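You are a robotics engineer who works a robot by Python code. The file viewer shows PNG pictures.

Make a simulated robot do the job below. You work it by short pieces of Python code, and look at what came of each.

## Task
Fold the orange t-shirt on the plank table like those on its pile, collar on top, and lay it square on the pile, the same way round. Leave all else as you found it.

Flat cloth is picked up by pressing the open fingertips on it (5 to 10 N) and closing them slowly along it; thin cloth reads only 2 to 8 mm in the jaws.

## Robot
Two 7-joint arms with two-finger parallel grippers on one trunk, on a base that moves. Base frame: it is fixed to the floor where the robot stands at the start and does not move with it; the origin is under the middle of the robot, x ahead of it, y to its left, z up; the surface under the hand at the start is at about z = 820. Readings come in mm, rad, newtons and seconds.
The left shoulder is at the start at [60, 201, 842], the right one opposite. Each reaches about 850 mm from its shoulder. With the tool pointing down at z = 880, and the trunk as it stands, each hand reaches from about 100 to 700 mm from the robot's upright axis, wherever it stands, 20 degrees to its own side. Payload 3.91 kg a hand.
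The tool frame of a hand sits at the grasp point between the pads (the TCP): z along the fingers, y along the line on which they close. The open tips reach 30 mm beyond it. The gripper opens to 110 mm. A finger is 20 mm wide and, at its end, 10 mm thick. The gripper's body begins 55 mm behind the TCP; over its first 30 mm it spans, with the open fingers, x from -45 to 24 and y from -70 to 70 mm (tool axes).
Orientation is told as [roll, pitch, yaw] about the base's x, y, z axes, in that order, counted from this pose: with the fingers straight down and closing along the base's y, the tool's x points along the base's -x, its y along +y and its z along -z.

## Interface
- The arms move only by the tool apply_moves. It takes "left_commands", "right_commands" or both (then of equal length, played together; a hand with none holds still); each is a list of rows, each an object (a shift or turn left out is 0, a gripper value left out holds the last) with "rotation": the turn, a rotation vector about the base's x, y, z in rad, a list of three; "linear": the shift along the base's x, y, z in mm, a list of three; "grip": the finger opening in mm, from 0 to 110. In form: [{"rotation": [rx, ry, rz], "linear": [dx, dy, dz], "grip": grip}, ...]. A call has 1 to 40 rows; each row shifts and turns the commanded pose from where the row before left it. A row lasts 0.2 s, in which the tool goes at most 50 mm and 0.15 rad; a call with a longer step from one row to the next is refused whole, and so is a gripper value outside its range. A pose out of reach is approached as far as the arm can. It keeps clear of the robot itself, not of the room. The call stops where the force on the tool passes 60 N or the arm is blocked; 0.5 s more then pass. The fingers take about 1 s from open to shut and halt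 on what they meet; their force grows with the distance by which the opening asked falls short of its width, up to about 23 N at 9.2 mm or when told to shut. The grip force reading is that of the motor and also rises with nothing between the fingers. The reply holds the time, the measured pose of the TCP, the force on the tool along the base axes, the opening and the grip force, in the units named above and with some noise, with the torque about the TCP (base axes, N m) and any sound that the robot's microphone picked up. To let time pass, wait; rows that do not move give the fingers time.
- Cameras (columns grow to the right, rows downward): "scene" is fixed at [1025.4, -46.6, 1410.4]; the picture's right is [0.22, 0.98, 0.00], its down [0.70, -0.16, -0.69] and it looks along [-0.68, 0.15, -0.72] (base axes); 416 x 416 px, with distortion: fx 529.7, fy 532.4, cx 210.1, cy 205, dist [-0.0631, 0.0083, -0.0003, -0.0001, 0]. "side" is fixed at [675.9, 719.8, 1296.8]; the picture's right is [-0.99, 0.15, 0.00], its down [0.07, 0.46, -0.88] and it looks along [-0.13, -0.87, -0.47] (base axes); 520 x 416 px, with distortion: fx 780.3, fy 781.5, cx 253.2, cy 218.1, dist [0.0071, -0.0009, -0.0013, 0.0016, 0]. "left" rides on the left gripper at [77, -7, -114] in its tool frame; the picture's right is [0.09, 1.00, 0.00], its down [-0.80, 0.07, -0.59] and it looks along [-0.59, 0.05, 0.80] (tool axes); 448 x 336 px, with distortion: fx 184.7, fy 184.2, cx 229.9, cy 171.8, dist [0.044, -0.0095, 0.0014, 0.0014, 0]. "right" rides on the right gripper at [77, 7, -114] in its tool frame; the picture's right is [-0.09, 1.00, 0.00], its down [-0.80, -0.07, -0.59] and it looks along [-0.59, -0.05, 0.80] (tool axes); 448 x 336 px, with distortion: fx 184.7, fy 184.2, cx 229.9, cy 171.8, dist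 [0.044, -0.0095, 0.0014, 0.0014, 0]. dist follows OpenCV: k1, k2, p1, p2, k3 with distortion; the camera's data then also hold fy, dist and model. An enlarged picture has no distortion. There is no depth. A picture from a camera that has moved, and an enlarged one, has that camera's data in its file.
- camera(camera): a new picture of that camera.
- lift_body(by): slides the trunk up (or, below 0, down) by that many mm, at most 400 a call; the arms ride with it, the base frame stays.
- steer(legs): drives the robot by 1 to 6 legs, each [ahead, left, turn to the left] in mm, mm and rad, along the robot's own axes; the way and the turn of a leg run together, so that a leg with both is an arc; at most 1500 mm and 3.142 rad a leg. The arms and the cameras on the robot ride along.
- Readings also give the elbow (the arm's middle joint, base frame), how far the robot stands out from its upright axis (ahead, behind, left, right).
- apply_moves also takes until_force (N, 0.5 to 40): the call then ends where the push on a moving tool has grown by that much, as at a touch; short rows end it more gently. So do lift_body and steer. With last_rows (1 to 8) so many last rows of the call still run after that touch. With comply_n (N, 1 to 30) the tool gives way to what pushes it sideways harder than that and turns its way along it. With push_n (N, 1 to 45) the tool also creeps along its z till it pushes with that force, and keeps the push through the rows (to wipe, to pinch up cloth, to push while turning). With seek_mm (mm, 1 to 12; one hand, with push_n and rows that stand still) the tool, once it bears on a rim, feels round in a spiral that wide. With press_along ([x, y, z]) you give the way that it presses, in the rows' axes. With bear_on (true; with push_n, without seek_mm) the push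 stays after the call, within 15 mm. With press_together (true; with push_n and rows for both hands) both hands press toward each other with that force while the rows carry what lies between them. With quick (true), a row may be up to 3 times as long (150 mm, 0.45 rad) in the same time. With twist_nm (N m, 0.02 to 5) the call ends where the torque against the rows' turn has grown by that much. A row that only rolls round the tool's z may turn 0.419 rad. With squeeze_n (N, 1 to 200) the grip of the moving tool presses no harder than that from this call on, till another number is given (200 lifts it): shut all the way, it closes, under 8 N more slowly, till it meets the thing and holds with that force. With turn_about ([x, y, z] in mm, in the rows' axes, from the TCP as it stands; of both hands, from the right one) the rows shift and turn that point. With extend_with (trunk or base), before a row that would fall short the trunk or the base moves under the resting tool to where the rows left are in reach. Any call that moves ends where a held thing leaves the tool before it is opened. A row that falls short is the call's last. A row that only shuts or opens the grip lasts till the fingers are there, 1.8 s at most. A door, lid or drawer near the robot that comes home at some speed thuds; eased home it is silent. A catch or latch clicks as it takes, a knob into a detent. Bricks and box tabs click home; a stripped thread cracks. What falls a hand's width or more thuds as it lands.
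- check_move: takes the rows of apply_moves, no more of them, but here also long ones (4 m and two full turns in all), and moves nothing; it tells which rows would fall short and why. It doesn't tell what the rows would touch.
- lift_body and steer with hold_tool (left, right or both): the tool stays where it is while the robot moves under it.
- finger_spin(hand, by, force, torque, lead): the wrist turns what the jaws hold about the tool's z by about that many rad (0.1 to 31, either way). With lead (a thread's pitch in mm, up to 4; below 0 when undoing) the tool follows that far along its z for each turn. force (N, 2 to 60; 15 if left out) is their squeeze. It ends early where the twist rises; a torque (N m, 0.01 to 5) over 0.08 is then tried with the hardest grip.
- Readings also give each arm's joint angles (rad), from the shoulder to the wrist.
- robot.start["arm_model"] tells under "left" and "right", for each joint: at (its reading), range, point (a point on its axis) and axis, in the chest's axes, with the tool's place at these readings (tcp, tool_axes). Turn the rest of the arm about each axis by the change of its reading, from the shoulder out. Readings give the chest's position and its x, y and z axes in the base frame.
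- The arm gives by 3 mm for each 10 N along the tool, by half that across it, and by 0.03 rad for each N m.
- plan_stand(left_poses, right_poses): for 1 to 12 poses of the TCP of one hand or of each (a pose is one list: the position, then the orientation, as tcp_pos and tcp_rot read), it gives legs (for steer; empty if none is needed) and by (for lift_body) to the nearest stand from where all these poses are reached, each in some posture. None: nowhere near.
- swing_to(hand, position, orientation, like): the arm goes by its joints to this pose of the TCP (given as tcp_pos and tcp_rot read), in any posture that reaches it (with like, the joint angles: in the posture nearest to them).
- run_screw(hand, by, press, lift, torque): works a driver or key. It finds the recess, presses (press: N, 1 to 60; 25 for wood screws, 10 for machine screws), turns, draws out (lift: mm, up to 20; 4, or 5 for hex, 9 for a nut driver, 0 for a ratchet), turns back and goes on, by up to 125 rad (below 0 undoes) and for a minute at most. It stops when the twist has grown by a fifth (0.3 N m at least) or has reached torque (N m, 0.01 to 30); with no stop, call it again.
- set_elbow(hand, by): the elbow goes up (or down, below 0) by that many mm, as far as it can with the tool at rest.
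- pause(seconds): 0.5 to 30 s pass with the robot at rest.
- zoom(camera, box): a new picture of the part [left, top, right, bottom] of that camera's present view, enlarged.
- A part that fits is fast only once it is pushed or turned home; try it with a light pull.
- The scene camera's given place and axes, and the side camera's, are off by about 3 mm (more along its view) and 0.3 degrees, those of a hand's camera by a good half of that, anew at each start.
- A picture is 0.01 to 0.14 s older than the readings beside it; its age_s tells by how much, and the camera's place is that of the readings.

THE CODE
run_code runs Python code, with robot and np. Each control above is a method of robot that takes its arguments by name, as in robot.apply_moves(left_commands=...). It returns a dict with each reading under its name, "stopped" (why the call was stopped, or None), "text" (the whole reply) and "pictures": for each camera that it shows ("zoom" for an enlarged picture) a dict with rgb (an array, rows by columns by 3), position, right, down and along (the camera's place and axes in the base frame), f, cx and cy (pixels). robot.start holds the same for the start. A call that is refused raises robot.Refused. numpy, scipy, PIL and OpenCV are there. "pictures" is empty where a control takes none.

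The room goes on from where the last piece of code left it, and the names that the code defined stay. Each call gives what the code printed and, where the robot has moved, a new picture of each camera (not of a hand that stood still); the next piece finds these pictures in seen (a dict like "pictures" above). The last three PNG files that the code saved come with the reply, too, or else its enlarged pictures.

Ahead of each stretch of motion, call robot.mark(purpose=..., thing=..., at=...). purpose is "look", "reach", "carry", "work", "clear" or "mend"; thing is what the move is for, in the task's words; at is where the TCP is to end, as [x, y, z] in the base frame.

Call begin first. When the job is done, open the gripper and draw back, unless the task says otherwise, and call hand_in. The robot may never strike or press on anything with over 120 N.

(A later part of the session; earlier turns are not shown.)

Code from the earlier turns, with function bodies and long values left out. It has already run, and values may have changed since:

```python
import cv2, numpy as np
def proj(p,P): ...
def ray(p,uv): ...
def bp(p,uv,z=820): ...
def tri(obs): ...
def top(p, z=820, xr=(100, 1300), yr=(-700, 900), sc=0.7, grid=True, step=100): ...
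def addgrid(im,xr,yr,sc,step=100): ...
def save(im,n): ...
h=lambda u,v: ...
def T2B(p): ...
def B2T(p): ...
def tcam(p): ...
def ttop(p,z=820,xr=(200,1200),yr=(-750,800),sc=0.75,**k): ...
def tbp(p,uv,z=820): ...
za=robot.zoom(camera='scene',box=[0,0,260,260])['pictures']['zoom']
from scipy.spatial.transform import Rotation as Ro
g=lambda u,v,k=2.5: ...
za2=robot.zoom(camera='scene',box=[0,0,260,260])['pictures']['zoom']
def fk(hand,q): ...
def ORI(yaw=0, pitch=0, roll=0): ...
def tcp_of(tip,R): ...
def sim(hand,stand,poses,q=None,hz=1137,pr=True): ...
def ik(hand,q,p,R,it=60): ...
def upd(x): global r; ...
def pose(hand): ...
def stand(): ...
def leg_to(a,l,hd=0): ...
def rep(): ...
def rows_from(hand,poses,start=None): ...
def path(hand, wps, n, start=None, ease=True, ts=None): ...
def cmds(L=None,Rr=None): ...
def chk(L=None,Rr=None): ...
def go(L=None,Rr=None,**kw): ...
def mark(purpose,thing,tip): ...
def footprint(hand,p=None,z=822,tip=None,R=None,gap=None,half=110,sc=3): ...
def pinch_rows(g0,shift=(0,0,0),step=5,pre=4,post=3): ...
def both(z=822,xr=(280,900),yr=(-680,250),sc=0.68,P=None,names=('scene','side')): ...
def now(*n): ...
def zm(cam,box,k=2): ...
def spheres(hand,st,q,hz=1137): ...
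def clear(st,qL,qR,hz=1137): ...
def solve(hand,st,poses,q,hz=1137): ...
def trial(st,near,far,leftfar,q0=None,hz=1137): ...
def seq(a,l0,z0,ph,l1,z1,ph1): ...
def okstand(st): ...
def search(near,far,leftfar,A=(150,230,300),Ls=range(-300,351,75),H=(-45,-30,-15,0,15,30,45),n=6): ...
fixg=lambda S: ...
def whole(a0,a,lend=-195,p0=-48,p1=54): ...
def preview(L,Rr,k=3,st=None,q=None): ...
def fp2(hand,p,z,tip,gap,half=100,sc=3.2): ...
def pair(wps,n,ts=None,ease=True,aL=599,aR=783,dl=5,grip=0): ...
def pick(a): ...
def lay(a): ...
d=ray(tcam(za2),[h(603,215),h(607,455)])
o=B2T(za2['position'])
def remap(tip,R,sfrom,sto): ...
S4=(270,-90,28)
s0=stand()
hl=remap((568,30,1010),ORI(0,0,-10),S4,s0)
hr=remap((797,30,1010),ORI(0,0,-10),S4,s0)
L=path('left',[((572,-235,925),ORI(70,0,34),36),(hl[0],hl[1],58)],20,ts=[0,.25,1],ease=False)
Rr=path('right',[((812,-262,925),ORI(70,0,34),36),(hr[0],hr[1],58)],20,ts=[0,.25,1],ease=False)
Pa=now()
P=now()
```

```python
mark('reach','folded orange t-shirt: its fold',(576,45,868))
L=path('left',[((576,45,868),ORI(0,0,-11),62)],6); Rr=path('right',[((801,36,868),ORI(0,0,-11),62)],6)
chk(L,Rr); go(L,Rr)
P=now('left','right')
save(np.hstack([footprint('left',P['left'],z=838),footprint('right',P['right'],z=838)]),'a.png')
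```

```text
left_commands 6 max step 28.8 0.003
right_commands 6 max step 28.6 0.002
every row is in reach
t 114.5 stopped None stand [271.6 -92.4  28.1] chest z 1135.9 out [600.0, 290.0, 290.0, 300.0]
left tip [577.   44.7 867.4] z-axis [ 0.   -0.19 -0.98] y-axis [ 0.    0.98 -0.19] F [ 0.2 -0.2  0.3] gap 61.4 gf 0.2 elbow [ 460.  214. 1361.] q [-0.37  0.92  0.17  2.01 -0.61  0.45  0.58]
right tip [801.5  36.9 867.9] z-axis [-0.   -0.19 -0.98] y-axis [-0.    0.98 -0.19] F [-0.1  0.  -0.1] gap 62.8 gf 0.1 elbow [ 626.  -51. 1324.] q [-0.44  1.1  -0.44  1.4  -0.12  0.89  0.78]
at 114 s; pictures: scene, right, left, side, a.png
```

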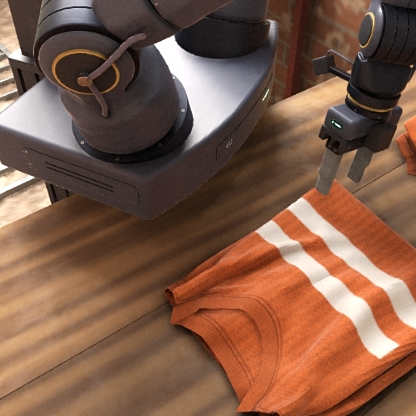

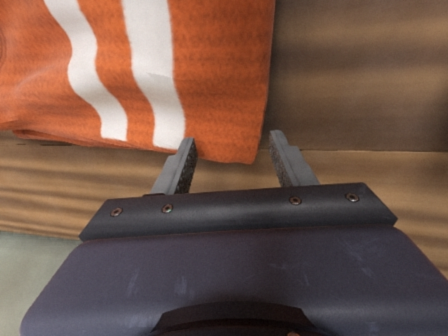

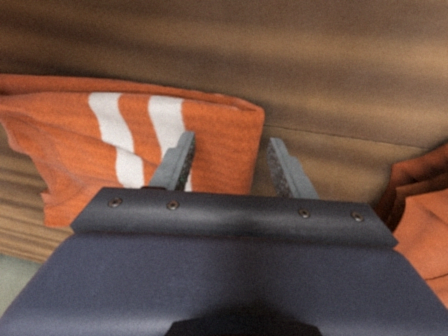

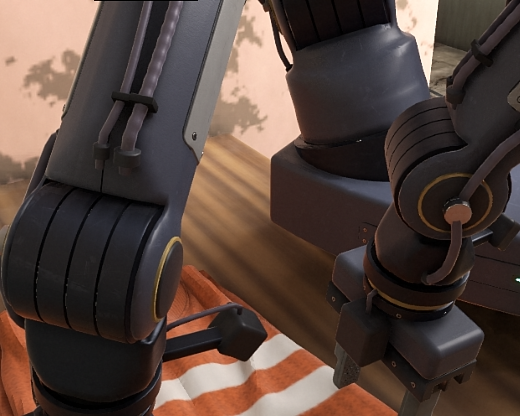

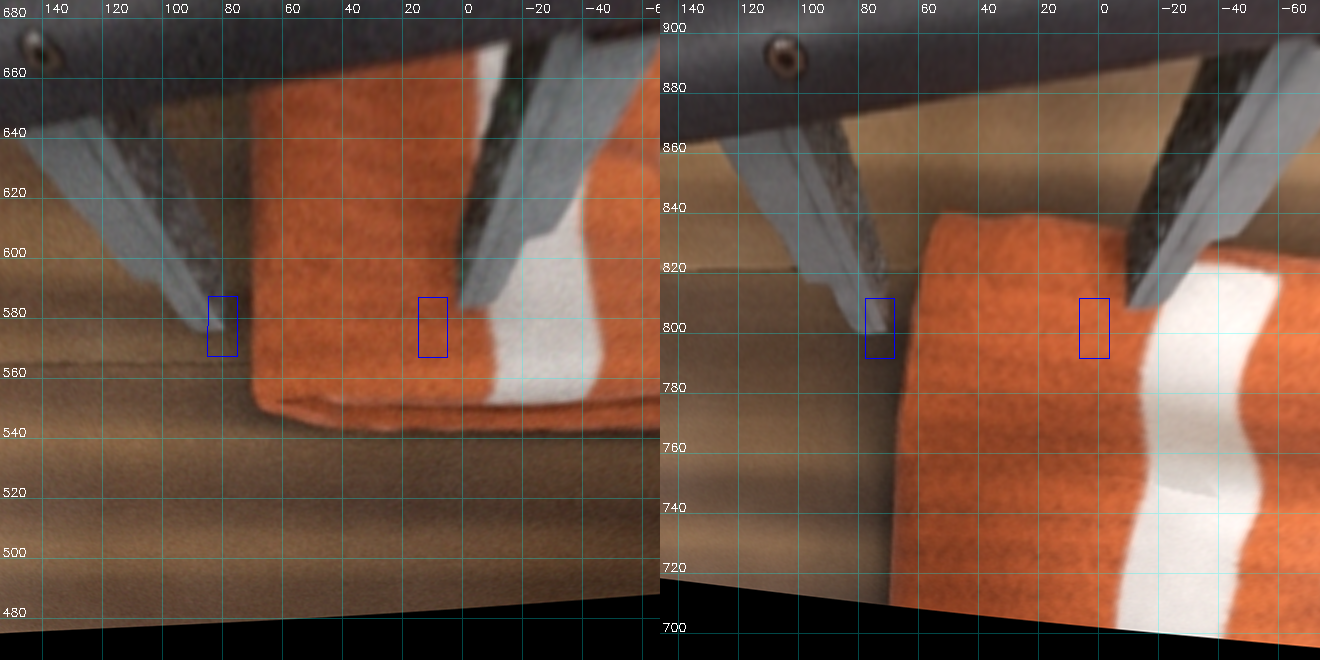

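```python
mark('work','folded orange t-shirt: pinch its fold',(577,22,834))
L=path('left',[((577,45,836),ORI(0,0,-11))],4); Rr=path('right',[((801,37,836),ORI(0,0,-11))],4)
upd(robot.apply_moves(**cmds(L,Rr)))
upd(robot.apply_moves(left_commands=[{'linear':[0,0,0]}]*5,right_commands=[{'linear':[0,0,0]}]*5,push_n=6,press_along=[0,0,-1])); rep()
```

```text
t 117.3 stopped None stand [271.6 -92.4  28.1] chest z 1136.0 out [600.0, 290.0, 290.0, 290.0]
left tip [576.8  44.  827.9] z-axis [ 0.   -0.19 -0.98] y-axis [-0.    0.98 -0.19] F [ 0.1 -0.4  0.9] gap 61.4 gf 0.0 elbow [ 487.  202. 1336.] q [-0.39  1.03  0.09  1.99 -0.65  0.35  0.61]
right tip [800.5  37.1 827.6] z-axis [-0.   -0.19 -0.98] y-axis [ 0.    0.98 -0.19] F [-1.6 -0.1  5.3] gap 62.8 gf 0.0 elbow [ 637.  -39. 1298.] q [-0.41  1.19 -0.44  1.37 -0.11  0.82  0.79]
at 117 s; pictures: scene, right, left, side
```

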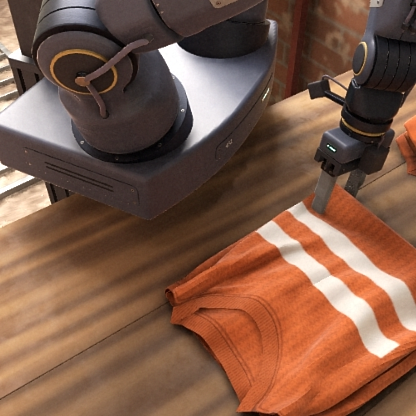

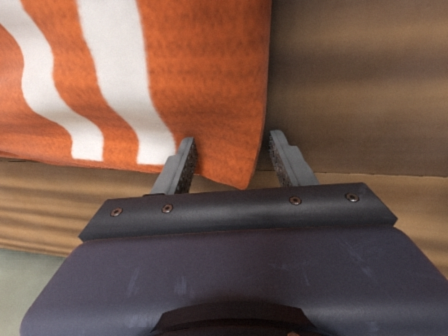

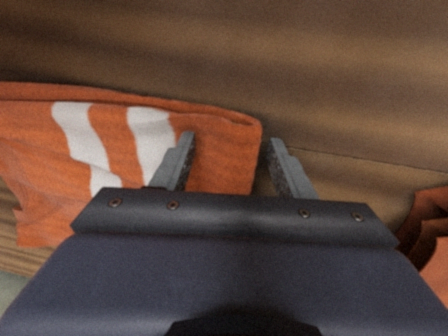

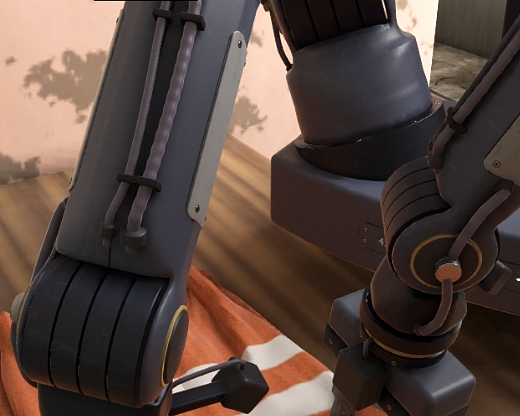

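```python
rot=[float(v) for v in T2B([np.radians(4.5)/2,0,0])]
pre=[{'rotation':rot}]*2
upd(robot.apply_moves(left_commands=pre+pinch_rows(62,(0,-23,2),pre=4),right_commands=pre+pinch_rows(62,(0,-23,2),pre=4),push_n=6,press_along=[0,0,-1])); rep()
p1,i1=zm('left',[130,50,330,200]); p2,i2=zm('right',[130,50,330,200]); save(np.hstack([i1,i2]),'a.png')
p3,i3=zm('scene',[270,140,400,270]); save(i3,'b.png')
```

```text
t 122.1 stopped None stand [271.7 -92.3  28.1] chest z 1135.9 out [580.0, 290.0, 300.0, 290.0]
left tip [578.1  24.5 828.8] z-axis [-0.   -0.11 -0.99] y-axis [-0.01  0.99 -0.11] F [1.2 2.2 6.5] gap 9.0 gf 19.0 elbow [ 492.  155. 1344.] q [-0.55  1.06  0.04  1.96 -0.63  0.36  0.71]
right tip [801.   17.2 828. ] z-axis [ 0.   -0.11 -0.99] y-axis [ 0.    0.99 -0.11] F [-0.6  2.   6. ] gap 10.1 gf 22.0 elbow [ 647.  -64. 1313.] q [-0.35  1.11 -0.41  1.48 -0.1   0.7   0.73]
at 124 s; pictures: scene, right, left, side, a.png, b.png
```

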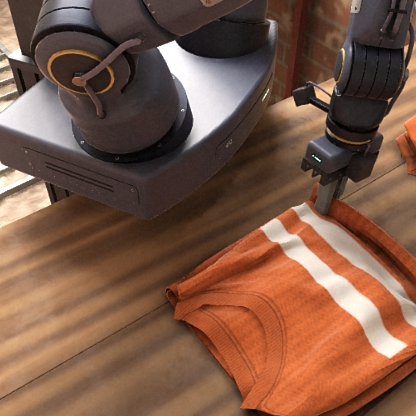

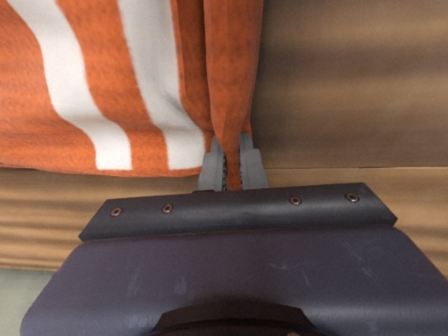

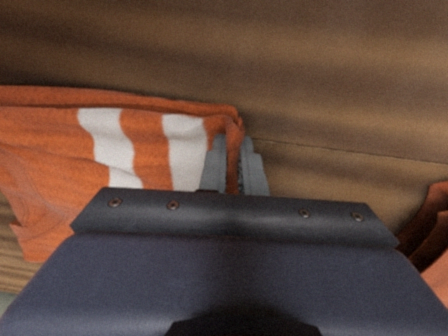

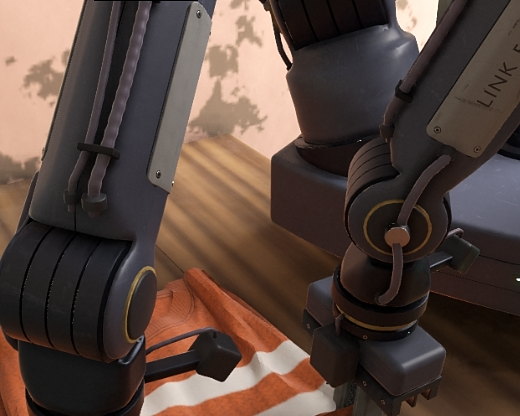

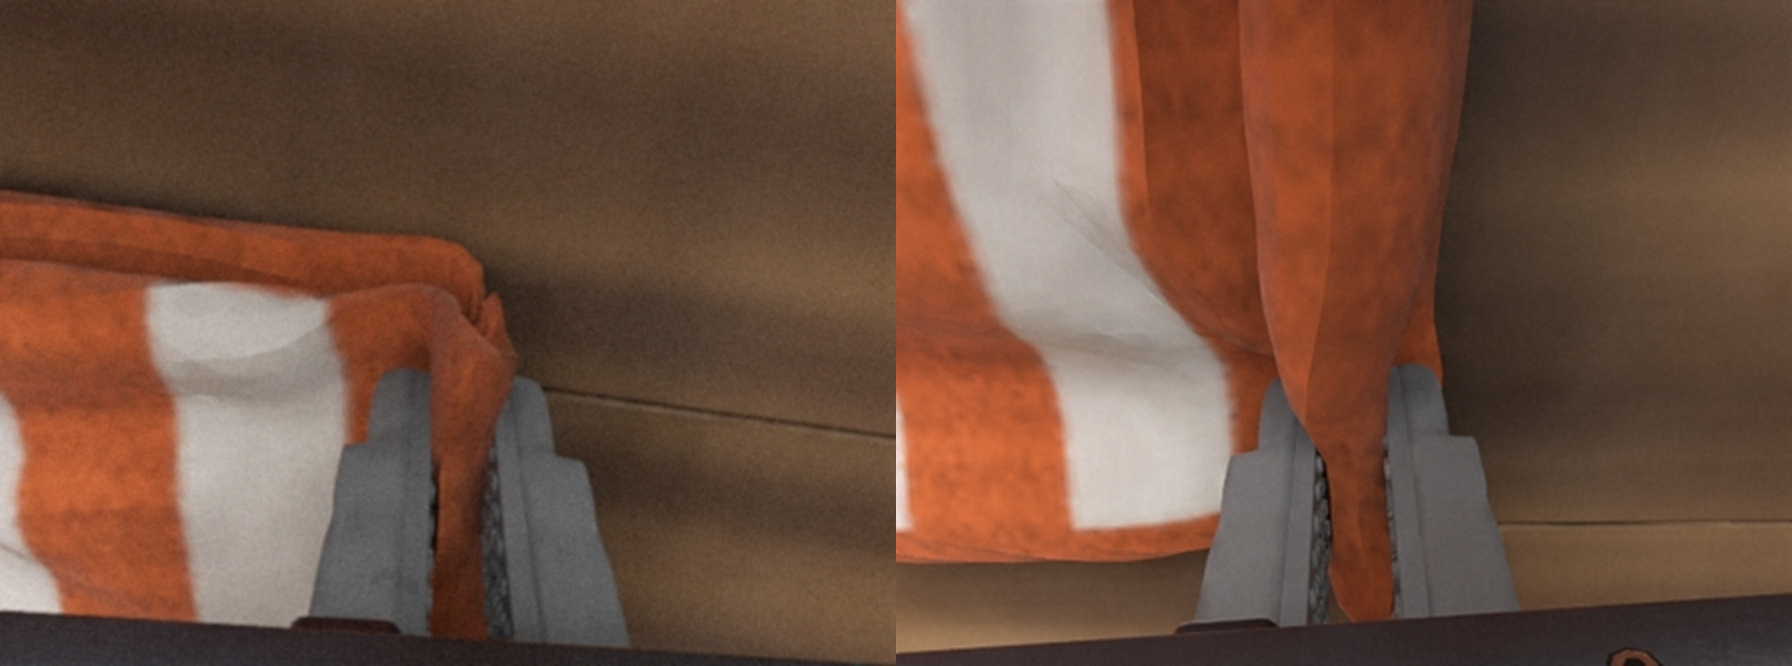

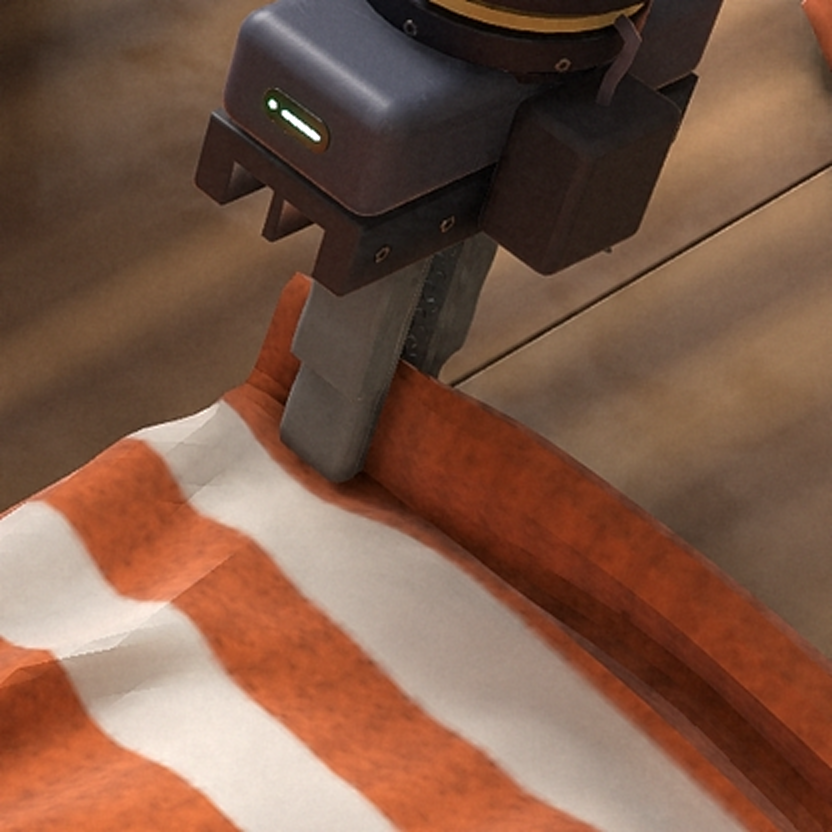

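```python
mark('carry','folded orange t-shirt',(540,-45,1195))
L=path('left',[((577,18,890),ORI(0,0,-3),0),((570,-8,1010),ORI(0,0,3),0),((555,-36,1120),ORI(0,0,3),0),((545,-45,1195),ORI(0,0,0),0)],18)
Rr=path('right',[((800,12,890),ORI(0,0,-3),0),((793,-11,1010),ORI(0,0,3),0),((778,-37,1120),ORI(0,0,3),0),((768,-45,1195),ORI(0,0,0),0)],18)
L=[(a,b,0) for a,b,c in L]; Rr=[(a,b,0) for a,b,c in Rr]
chk(L,Rr); preview(L,Rr,4)
go(L,Rr)
p3,i3=zm('scene',[176,20,416,380],2.2); save(i3,'b.png')
```

```text
left_commands 18 max step 25.6 0.021
right_commands 18 max step 25.6 0.022
every row is in reach
1 0 0 (68, 242, 49) [-0.57  0.99  0.06  1.97 -0.61  0.45  0.72] [-0.36  1.04 -0.4   1.51 -0.1   0.73  0.71]
5 0 0 (68, 245, 60) [-0.66  0.8   0.13  1.96 -0.53  0.71  0.74] [-0.38  0.81 -0.4   1.59 -0.1   0.82  0.65]
9 0 0 (59, 253, 114) [-0.77  0.63  0.21  1.86 -0.43  1.03  0.75] [-0.42  0.56 -0.41  1.62 -0.11  1.    0.62]
13 0 0 (43, 266, 161) [-0.83  0.51  0.27  1.71 -0.34  1.3   0.75] [-0.51  0.39 -0.42  1.55 -0.16  1.25  0.65]
17 0 0 (39, 275, 216) [-0.84  0.44  0.3   1.58 -0.27  1.47  0.72] [-0.57  0.35 -0.42  1.4  -0.21  1.48  0.68]
t 129.8 stopped None stand [271.6 -92.4  28.1] chest z 1135.9 out [510.0, 290.0, 300.0, 320.0]
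left tip [ 544.1  -46.  1191.9] z-axis [-0.  0. -1.] y-axis [0. 1. 0.] F [ 0.6  0.3 -0.4] gap 8.7 gf 18.6 elbow [ 310.  159. 1461.] q [-0.87  0.44  0.28  1.58 -0.26  1.47  0.72]
right tip [ 767.9  -47.3 1192. ] z-axis [-0. -0. -1.] y-axis [ 0.  1. -0.] F [-0.6  0.1 -0.8] gap 8.5 gf 17.7 elbow [ 527. -244. 1457.] q [-0.57  0.33 -0.42  1.42 -0.22  1.48  0.69]
at 130 s; pictures: scene, right, left, side, b.png
```

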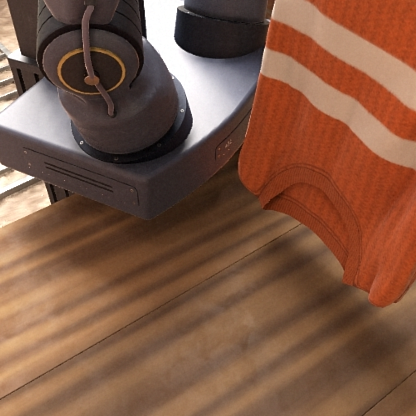

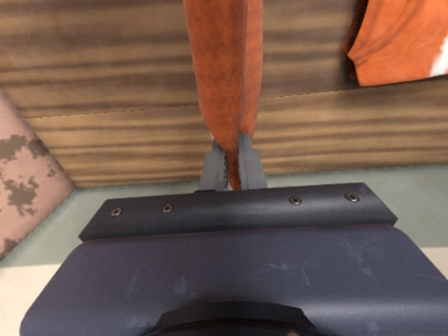

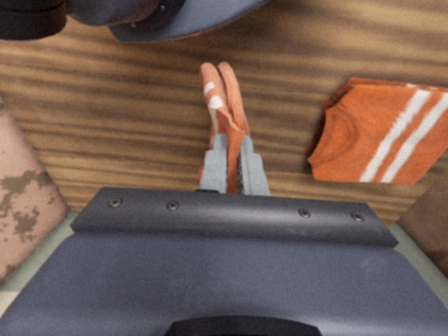

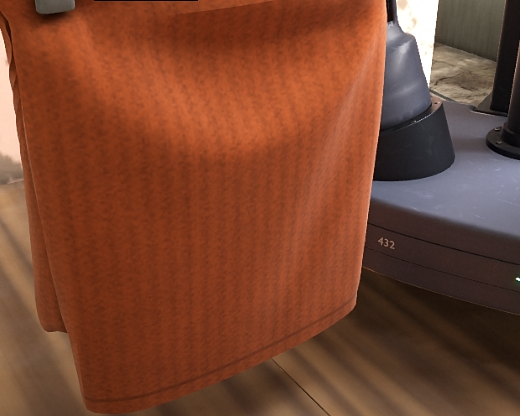

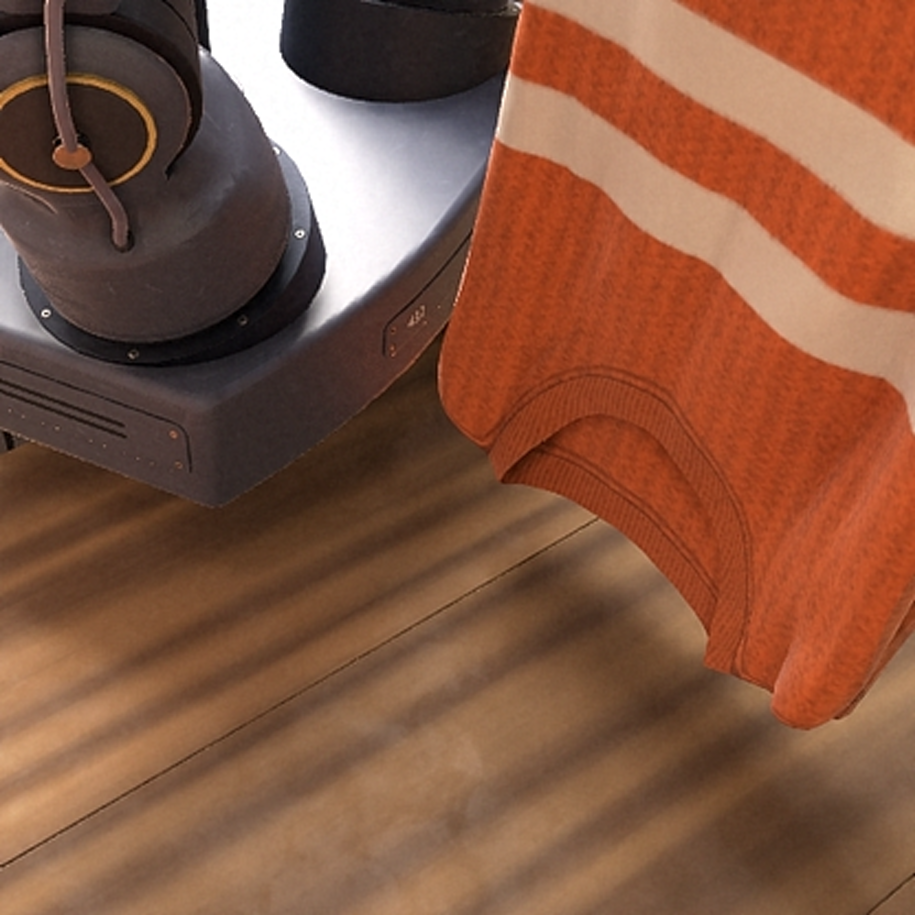

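```python
P=now()
def onplane(p,uv,axis,val):
    t=tcam(p); d=ray(t,uv); return (t['position']+d*((val-t['position'][axis])/d[:,axis])[:,None]).round()
for l in (-40,-60,-80,-100): print('scene l',l,onplane(p3,[g(502,482,2.2),g(705,667,2.2),g(800,728,2.2),g(450,420,2.2),g(625,545,2.2)],1,l).tolist())
for l in (0,-20,-40,-60,-80): print('side l',l,onplane(P['side'],[(356,305),(230,372),(88,410),(50,331)],1,l).tolist())
print(tri([(tcam(p3),g(810,726,2.2)),(tcam(P['side']),(50,331))]))
p1,i1=zm('left',[170,30,300,150]); save(i1,'a.png')
```

```text
scene l -40 [[504.0, -40.0, 799.0], [680.0, -40.0, 800.0], [744.0, -40.0, 818.0], [450.0, -40.0, 811.0], [609.0, -40.0, 837.0]]
scene l -60 [[525.0, -60.0, 829.0], [692.0, -60.0, 830.0], [753.0, -60.0, 847.0], [473.0, -60.0, 841.0], [624.0, -60.0, 865.0]]
scene l -80 [[545.0, -80.0, 859.0], [704.0, -80.0, 860.0], [762.0, -80.0, 876.0], [497.0, -80.0, 870.0], [640.0, -80.0, 893.0]]
scene l -100 [[566.0, -100.0, 889.0], [717.0, -100.0, 890.0], [771.0, -100.0, 906.0], [520.0, -100.0, 900.0], [655.0, -100.0, 921.0]]
side l 0 [[561.0, 0.0, 942.0], [678.0, 0.0, 925.0], [787.0, 0.0, 940.0], [804.0, 0.0, 1011.0]]
side l -20 [[544.0, -20.0, 925.0], [667.0, -20.0, 906.0], [781.0, -20.0, 922.0], [799.0, -20.0, 997.0]]
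side l -40 [[526.0, -40.0, 907.0], [655.0, -40.0, 888.0], [776.0, -40.0, 904.0], [794.0, -40.0, 982.0]]
side l -60 [[509.0, -60.0, 889.0], [644.0, -60.0, 869.0], [770.0, -60.0, 886.0], [789.0, -60.0, 968.0]]
side l -80 [[492.0, -80.0, 871.0], [632.0, -80.0, 850.0], [764.0, -80.0, 868.0], [784.0, -80.0, 954.0]]
(array([ 778., -112.,  930.]), [array([-1.3, -1.7]), array([-2.1,  1.3])])
at 130 s; pictures: a.png
```

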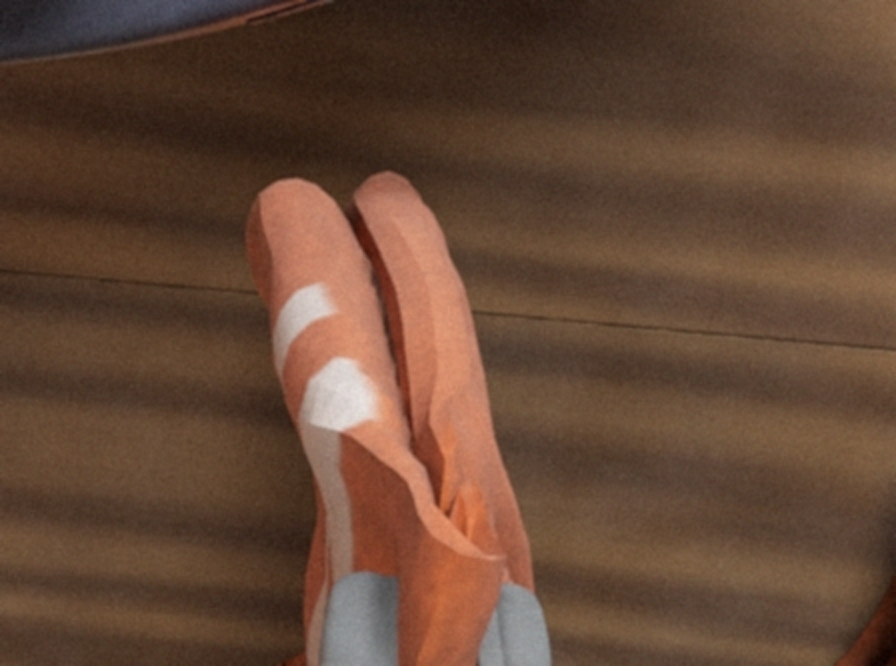

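```python
mark('carry','folded orange t-shirt',(561,175,1192))
upd(robot.steer(legs=[leg_to(289,128,28)])); rep()
def pair2(wps,n,aL=561,aR=784,ts=None,ease=True):
    L=path('left',[((aL,l,z),ORI(0,0,ph),0) for l,z,ph in wps],n,ts=ts,ease=ease)
    Rr=path('right',[((aR,l,z),ORI(0,0,ph),0) for l,z,ph in wps],n,ts=ts,ease=ease)
    return [(a,b,0) for a,b,c in L],[(a,b,0) for a,b,c in Rr]
L,Rr=pair2([(218,1145,0),(300,1098,-3),(385,1025,-8),(460,945,-12),(503,888,-12)],24)
chk(L,Rr); preview(L,Rr,4);
```

```text
t 132.4 stopped None stand [283.  128.3  28.1] chest z 1135.9 out [510.0, 290.0, 300.0, 320.0]
left tip [ 559.7  176.  1192.3] z-axis [-0. -0. -1.] y-axis [ 0.01  1.   -0.  ] F [ 0.6  0.4 -0.6] gap 8.7 gf 18.8 elbow [ 325.  381. 1461.] q [-0.87  0.44  0.28  1.58 -0.26  1.46  0.72]
right tip [ 783.4  174.3 1191.7] z-axis [-0.01 -0.   -1.  ] y-axis [ 0.  1. -0.] F [-0.6  0.2 -0.7] gap 8.5 gf 18.2 elbow [ 542.  -22. 1456.] q [-0.57  0.34 -0.42  1.42 -0.22  1.48  0.69]
left_commands 24 max step 23.6 0.018
right_commands 24 max step 23.7 0.018
right hand would fall short: row 22, 23, 24 (row 22: joint 4 at its end (1 is at the shoulder); short by 9.0 mm and 0.0 rad; no clear posture reaches the last pose from here; it does with the base 71.0 mm ahead and 71.0 to the left; it does with the tool turned by [0.489, 0.209, 0.0] rad about the base axes; with extend_with the robot looks for a place from which the rows are in reach)
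3 0 0 (48, 244, 183) [-0.77  0.42  0.24  1.73 -0.29  1.32  0.64] [-0.56  0.46 -0.4   1.43 -0.17  1.36  0.72]
7 0 0 (62, 217, 171) [-0.6   0.35  0.19  1.88 -0.29  1.18  0.45] [-0.58  0.66 -0.37  1.31 -0.14  1.33  0.81]
11 0 0 (68, 194, 174) [-0.39  0.35  0.11  1.98 -0.28  1.    0.19] [-0.6   0.93 -0.35  1.1  -0.12  1.36  0.89]
15 0 0 (68, 163, 179) [-0.16  0.45  0.05  1.99 -0.27  0.84 -0.08] [-0.58  1.23 -0.33  0.77 -0.1   1.45  0.95]
19 0 0 (68, 125, 196) [ 0.02  0.59  0.02  1.93 -0.26  0.74 -0.27] [-0.52  1.6  -0.32  0.22 -0.1   1.67  0.99]
23 0 29 (58, 91, 208) [ 0.12  0.71  0.    1.86 -0.28  0.67 -0.36] [-0.5   1.75 -0.33  0.04 -0.08  1.66  1.01]
at 133 s; pictures: scene, right, left, side
```

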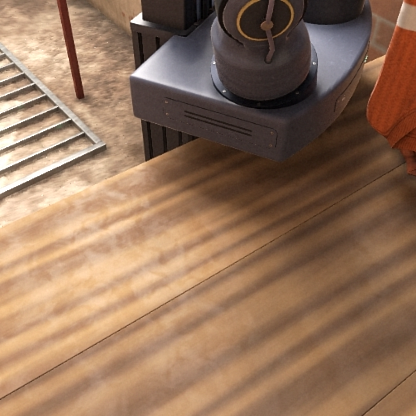

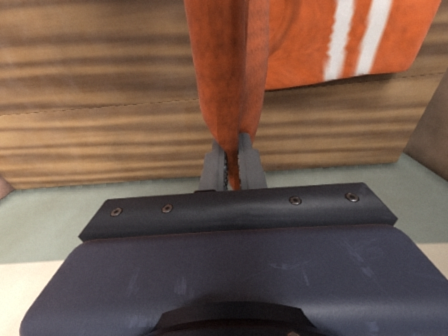

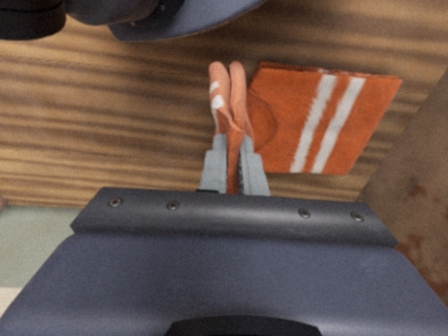

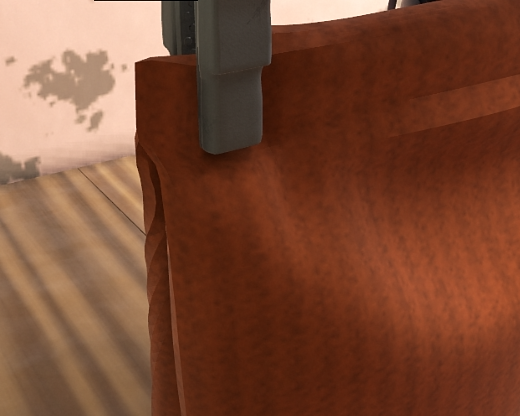

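```python
def lay(a,ph): return [((a,176,1192),ORI(0,0,0)),((a,218,1145),ORI(0,0,0)),((a,385,1025),ORI(0,0,ph/2)),((a,505,886),ORI(0,0,ph)),((a,545,890),ORI(0,0,ph)),((a,540,980),ORI(0,0,0))]
for ph in (-15,-28):
    print(ph); search(lay(561,ph),lay(784,ph),False,A=(285,300,315),Ls=range(160,301,20),H=(22,28,34),n=5)
P=now()
save(ttop(P['left'],z=864,xr=(480,900),yr=(100,680),sc=2,step=50),'a.png')
```

```text
-15
   (0, (315, 180, 34), [45, 20, 130], 0.66, 1.59)
   (-1, (300, 180, 34), [41, 19, 142], 0.68, 1.66)
   (-12, (315, 200, 28), [39, 8, 117], 0.57, 1.62)
   (-15, (315, 200, 34), [34, 5, 119], 0.63, 1.49)
   (-16, (285, 200, 34), [30, 4, 142], 0.68, 1.56)
-28
   (-64, (315, 220, 34), [23, -44, 111], 0.71, 1.87)
   (-82, (315, 240, 34), [13, -62, 100], 0.67, 1.7)
   (-83, (285, 240, 34), [14, -63, 124], 0.72, 1.82)
   (-83, (300, 240, 34), [17, -63, 112], 0.7, 1.75)
   (-98, (315, 260, 28), [15, -78, 91], 0.58, 1.72)
at 135 s; pictures: a.png
```

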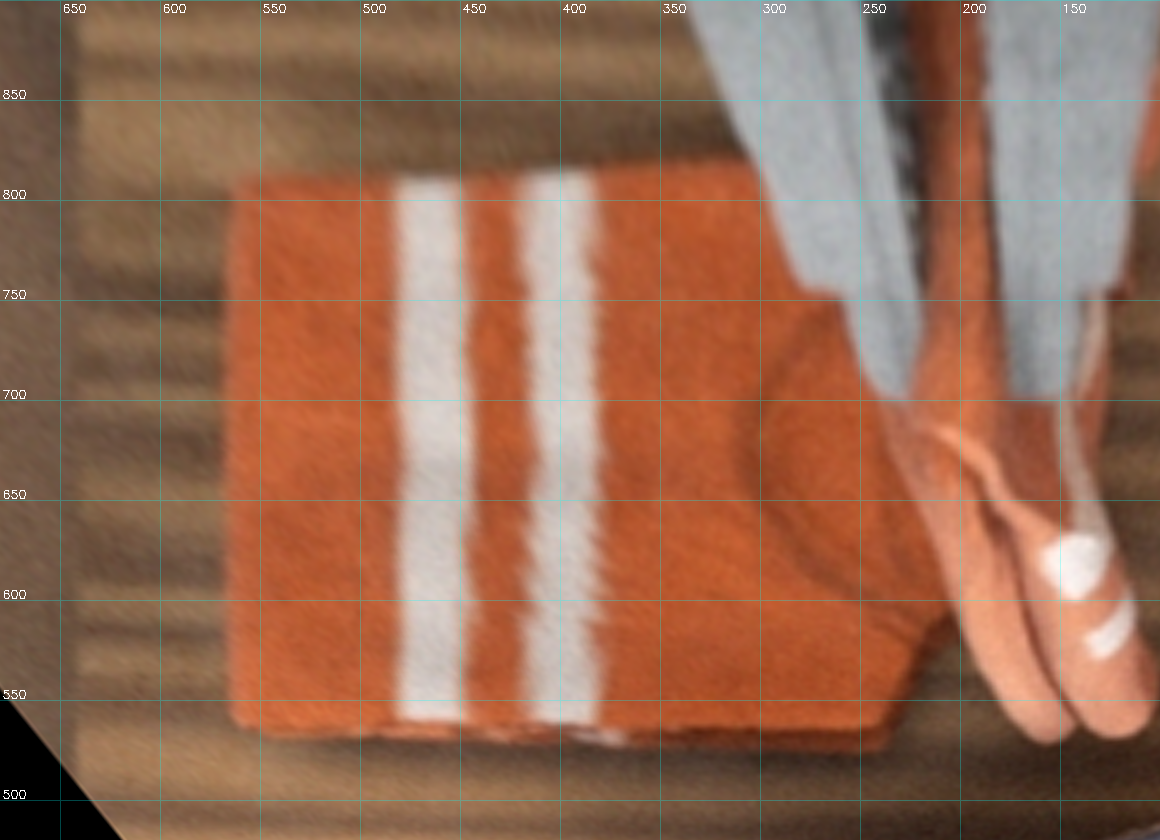

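```python
upd(robot.steer(legs=[leg_to(305,182,33)],hold_tool='both')); rep()
L,Rr=pair2([(218,1145,0),(300,1098,-3),(385,1025,-8),(460,945,-12),(500,892,-14)],26)
chk(L,Rr); preview(L,Rr,5)
mark('carry','folded orange t-shirt: onto the pile',(561,500,892))
Lrest,Rrest=L[11:],Rr[11:]
go(L[:11],Rr[:11])
p1,i1=zm('left',[120,20,320,170]); p3,i3=zm('scene',[316,60,416,220]); save(i1,'a.png'); save(i3,'b.png')
```

```text
t 137.1 stopped None stand [307.4 182.   33.2] chest z 1135.9 out [440.0, 290.0, 300.0, 370.0]
left tip [ 559.3  174.9 1192.2] z-axis [ 0. -0. -1.] y-axis [ 0.01  1.   -0.  ] F [ 0.5  0.4 -0.8] gap 8.7 gf 18.5 elbow [ 346.  404. 1459.] q [-1.01  0.53  0.33  1.52 -0.25  1.46  0.82]
right tip [ 783.   172.3 1192. ] z-axis [-0.01 -0.   -1.  ] y-axis [ 0.01  1.   -0.  ] F [-0.8  0.1 -0.7] gap 8.5 gf 17.8 elbow [ 544.  -25. 1458.] q [-0.55  0.08 -0.46  1.63 -0.31  1.48  0.7 ]
left_commands 26 max step 21.6 0.016
right_commands 26 max step 21.7 0.016
every row is in reach
0 0 0 (44, 233, 192) [-0.99  0.53  0.33  1.55 -0.26  1.43  0.8 ] [-0.54  0.11 -0.47  1.64 -0.3   1.44  0.7 ]
5 0 0 (58, 207, 151) [-0.87  0.47  0.29  1.75 -0.27  1.27  0.7 ] [-0.54  0.27 -0.45  1.67 -0.25  1.29  0.76]
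10 0 0 (68, 170, 132) [-0.64  0.39  0.23  1.95 -0.28  1.08  0.46] [-0.57  0.54 -0.4   1.55 -0.2   1.22  0.87]
15 0 0 (68, 136, 139) [-0.38  0.44  0.15  2.06 -0.29  0.86  0.17] [-0.57  0.86 -0.37  1.33 -0.16  1.21  0.96]
20 0 0 (68, 94, 143) [-0.14  0.58  0.1   2.04 -0.31  0.7  -0.07] [-0.55  1.16 -0.34  1.05 -0.13  1.27  1.02]
25 0 0 (68, 58, 169) [ 0.01  0.72  0.08  1.97 -0.33  0.62 -0.22] [-0.52  1.39 -0.33  0.77 -0.12  1.35  1.05]
t 140.8 stopped None stand [307.4 182.   33.2] chest z 1135.9 out [530.0, 290.0, 310.0, 300.0]
left tip [ 561.7  319.5 1084.7] z-axis [ 0.   -0.07 -1.  ] y-axis [ 0.    1.   -0.07] F [ 0.4  0.2 -0.3] gap 8.7 gf 18.8 elbow [ 314.  469. 1457.] q [-0.65  0.38  0.23  1.96 -0.28  1.08  0.47]
right tip [ 784.8  318.6 1085.3] z-axis [-0.   -0.07 -1.  ] y-axis [ 0.    1.   -0.07] F [-0.7 -0.  -0.6] gap 8.5 gf 17.5 elbow [ 596.  114. 1442.] q [-0.57  0.53 -0.39  1.56 -0.21  1.22  0.88]
at 141 s; pictures: scene, right, left, side, a.png, b.png
```

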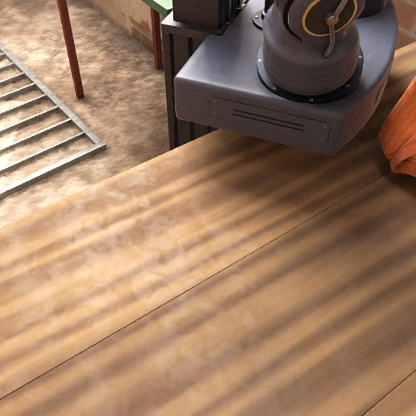

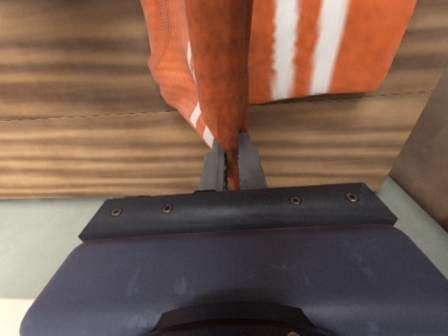

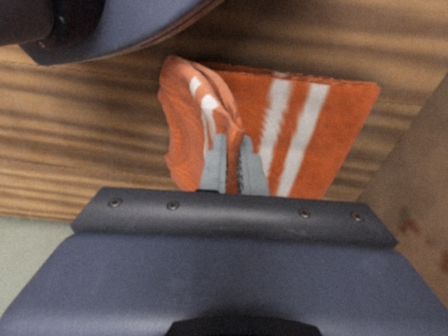

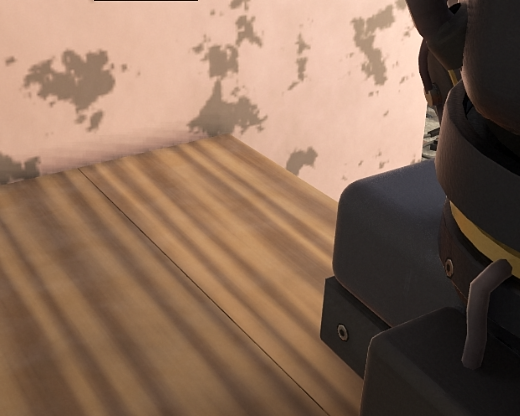

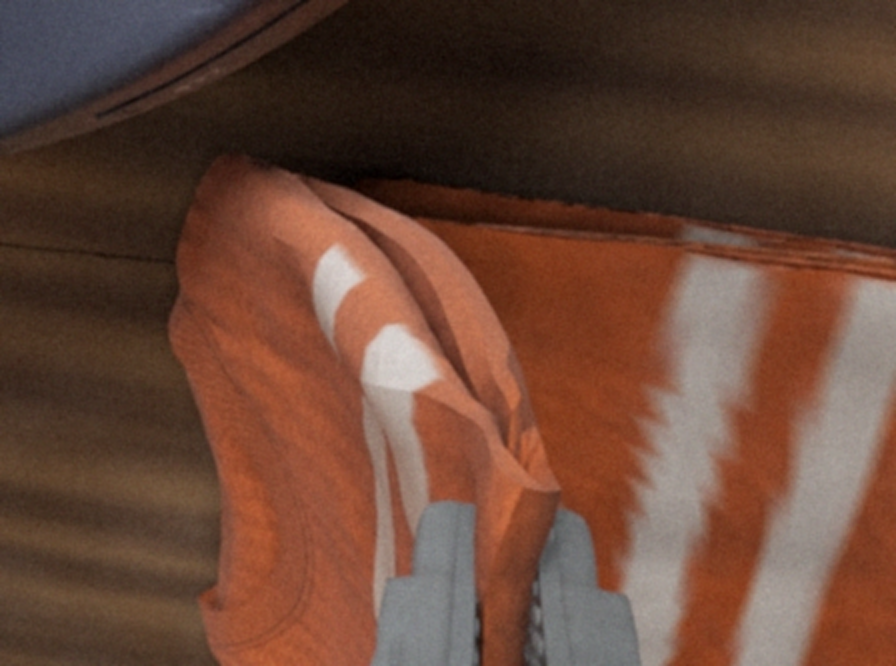

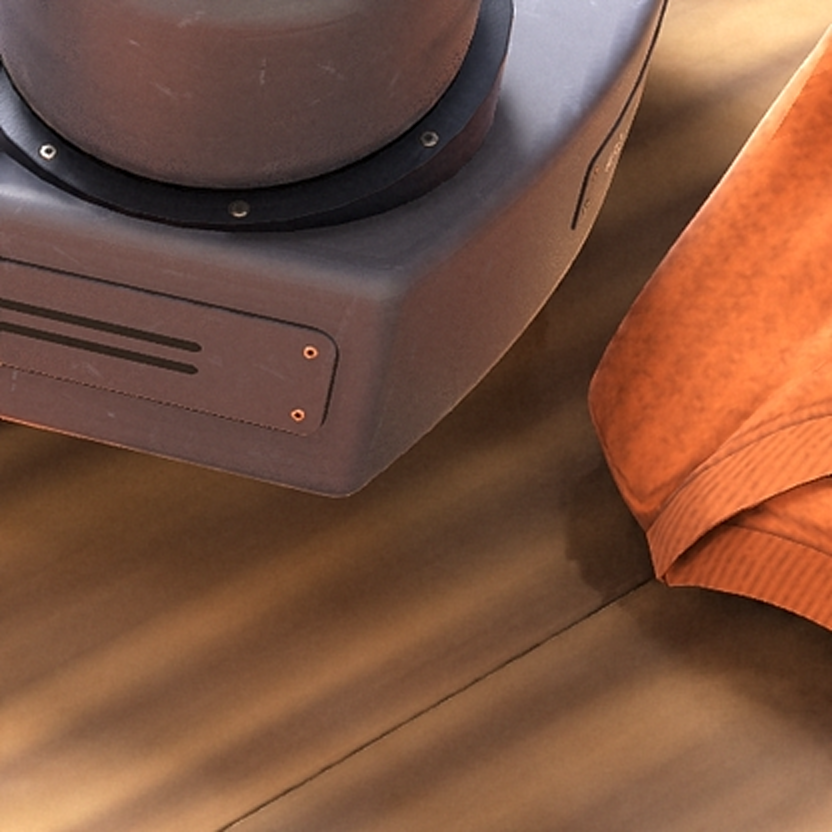

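```python
go(Lrest[:10],Rrest[:10])
P=now('left','right')
save(np.hstack([ttop(P['left'],z=880,xr=(480,900),yr=(120,640),sc=1.6,step=50),ttop(P['right'],z=880,xr=(480,900),yr=(120,640),sc=1.6,step=50)]),'a.png')
p1,i1=zm('left',[40,20,340,200],2.4); p3,i3=zm('scene',[336,80,416,220]); save(i1,'b.png'); save(i3,'c.png')
```

```text
t 144.6 stopped None stand [307.4 182.   33.2] chest z 1135.9 out [630.0, 290.0, 340.0, 300.0]
left tip [560.6 458.2 946.4] z-axis [-0.   -0.21 -0.98] y-axis [ 0.    0.98 -0.21] F [ 0.8 -0.1 -0.2] gap 8.5 gf 19.2 elbow [ 359.  542. 1414.] q [-0.15  0.56  0.1   2.06 -0.3   0.7  -0.07]
right tip [783.5 458.3 946.1] z-axis [-0.   -0.21 -0.98] y-axis [-0.    0.98 -0.21] F [-0.6 -0.3 -0.3] gap 8.3 gf 17.1 elbow [ 629.  277. 1325.] q [-0.56  1.14 -0.33  1.08 -0.15  1.26  1.03]
at 145 s; pictures: scene, right, left, side, a.png, b.png, c.png
```

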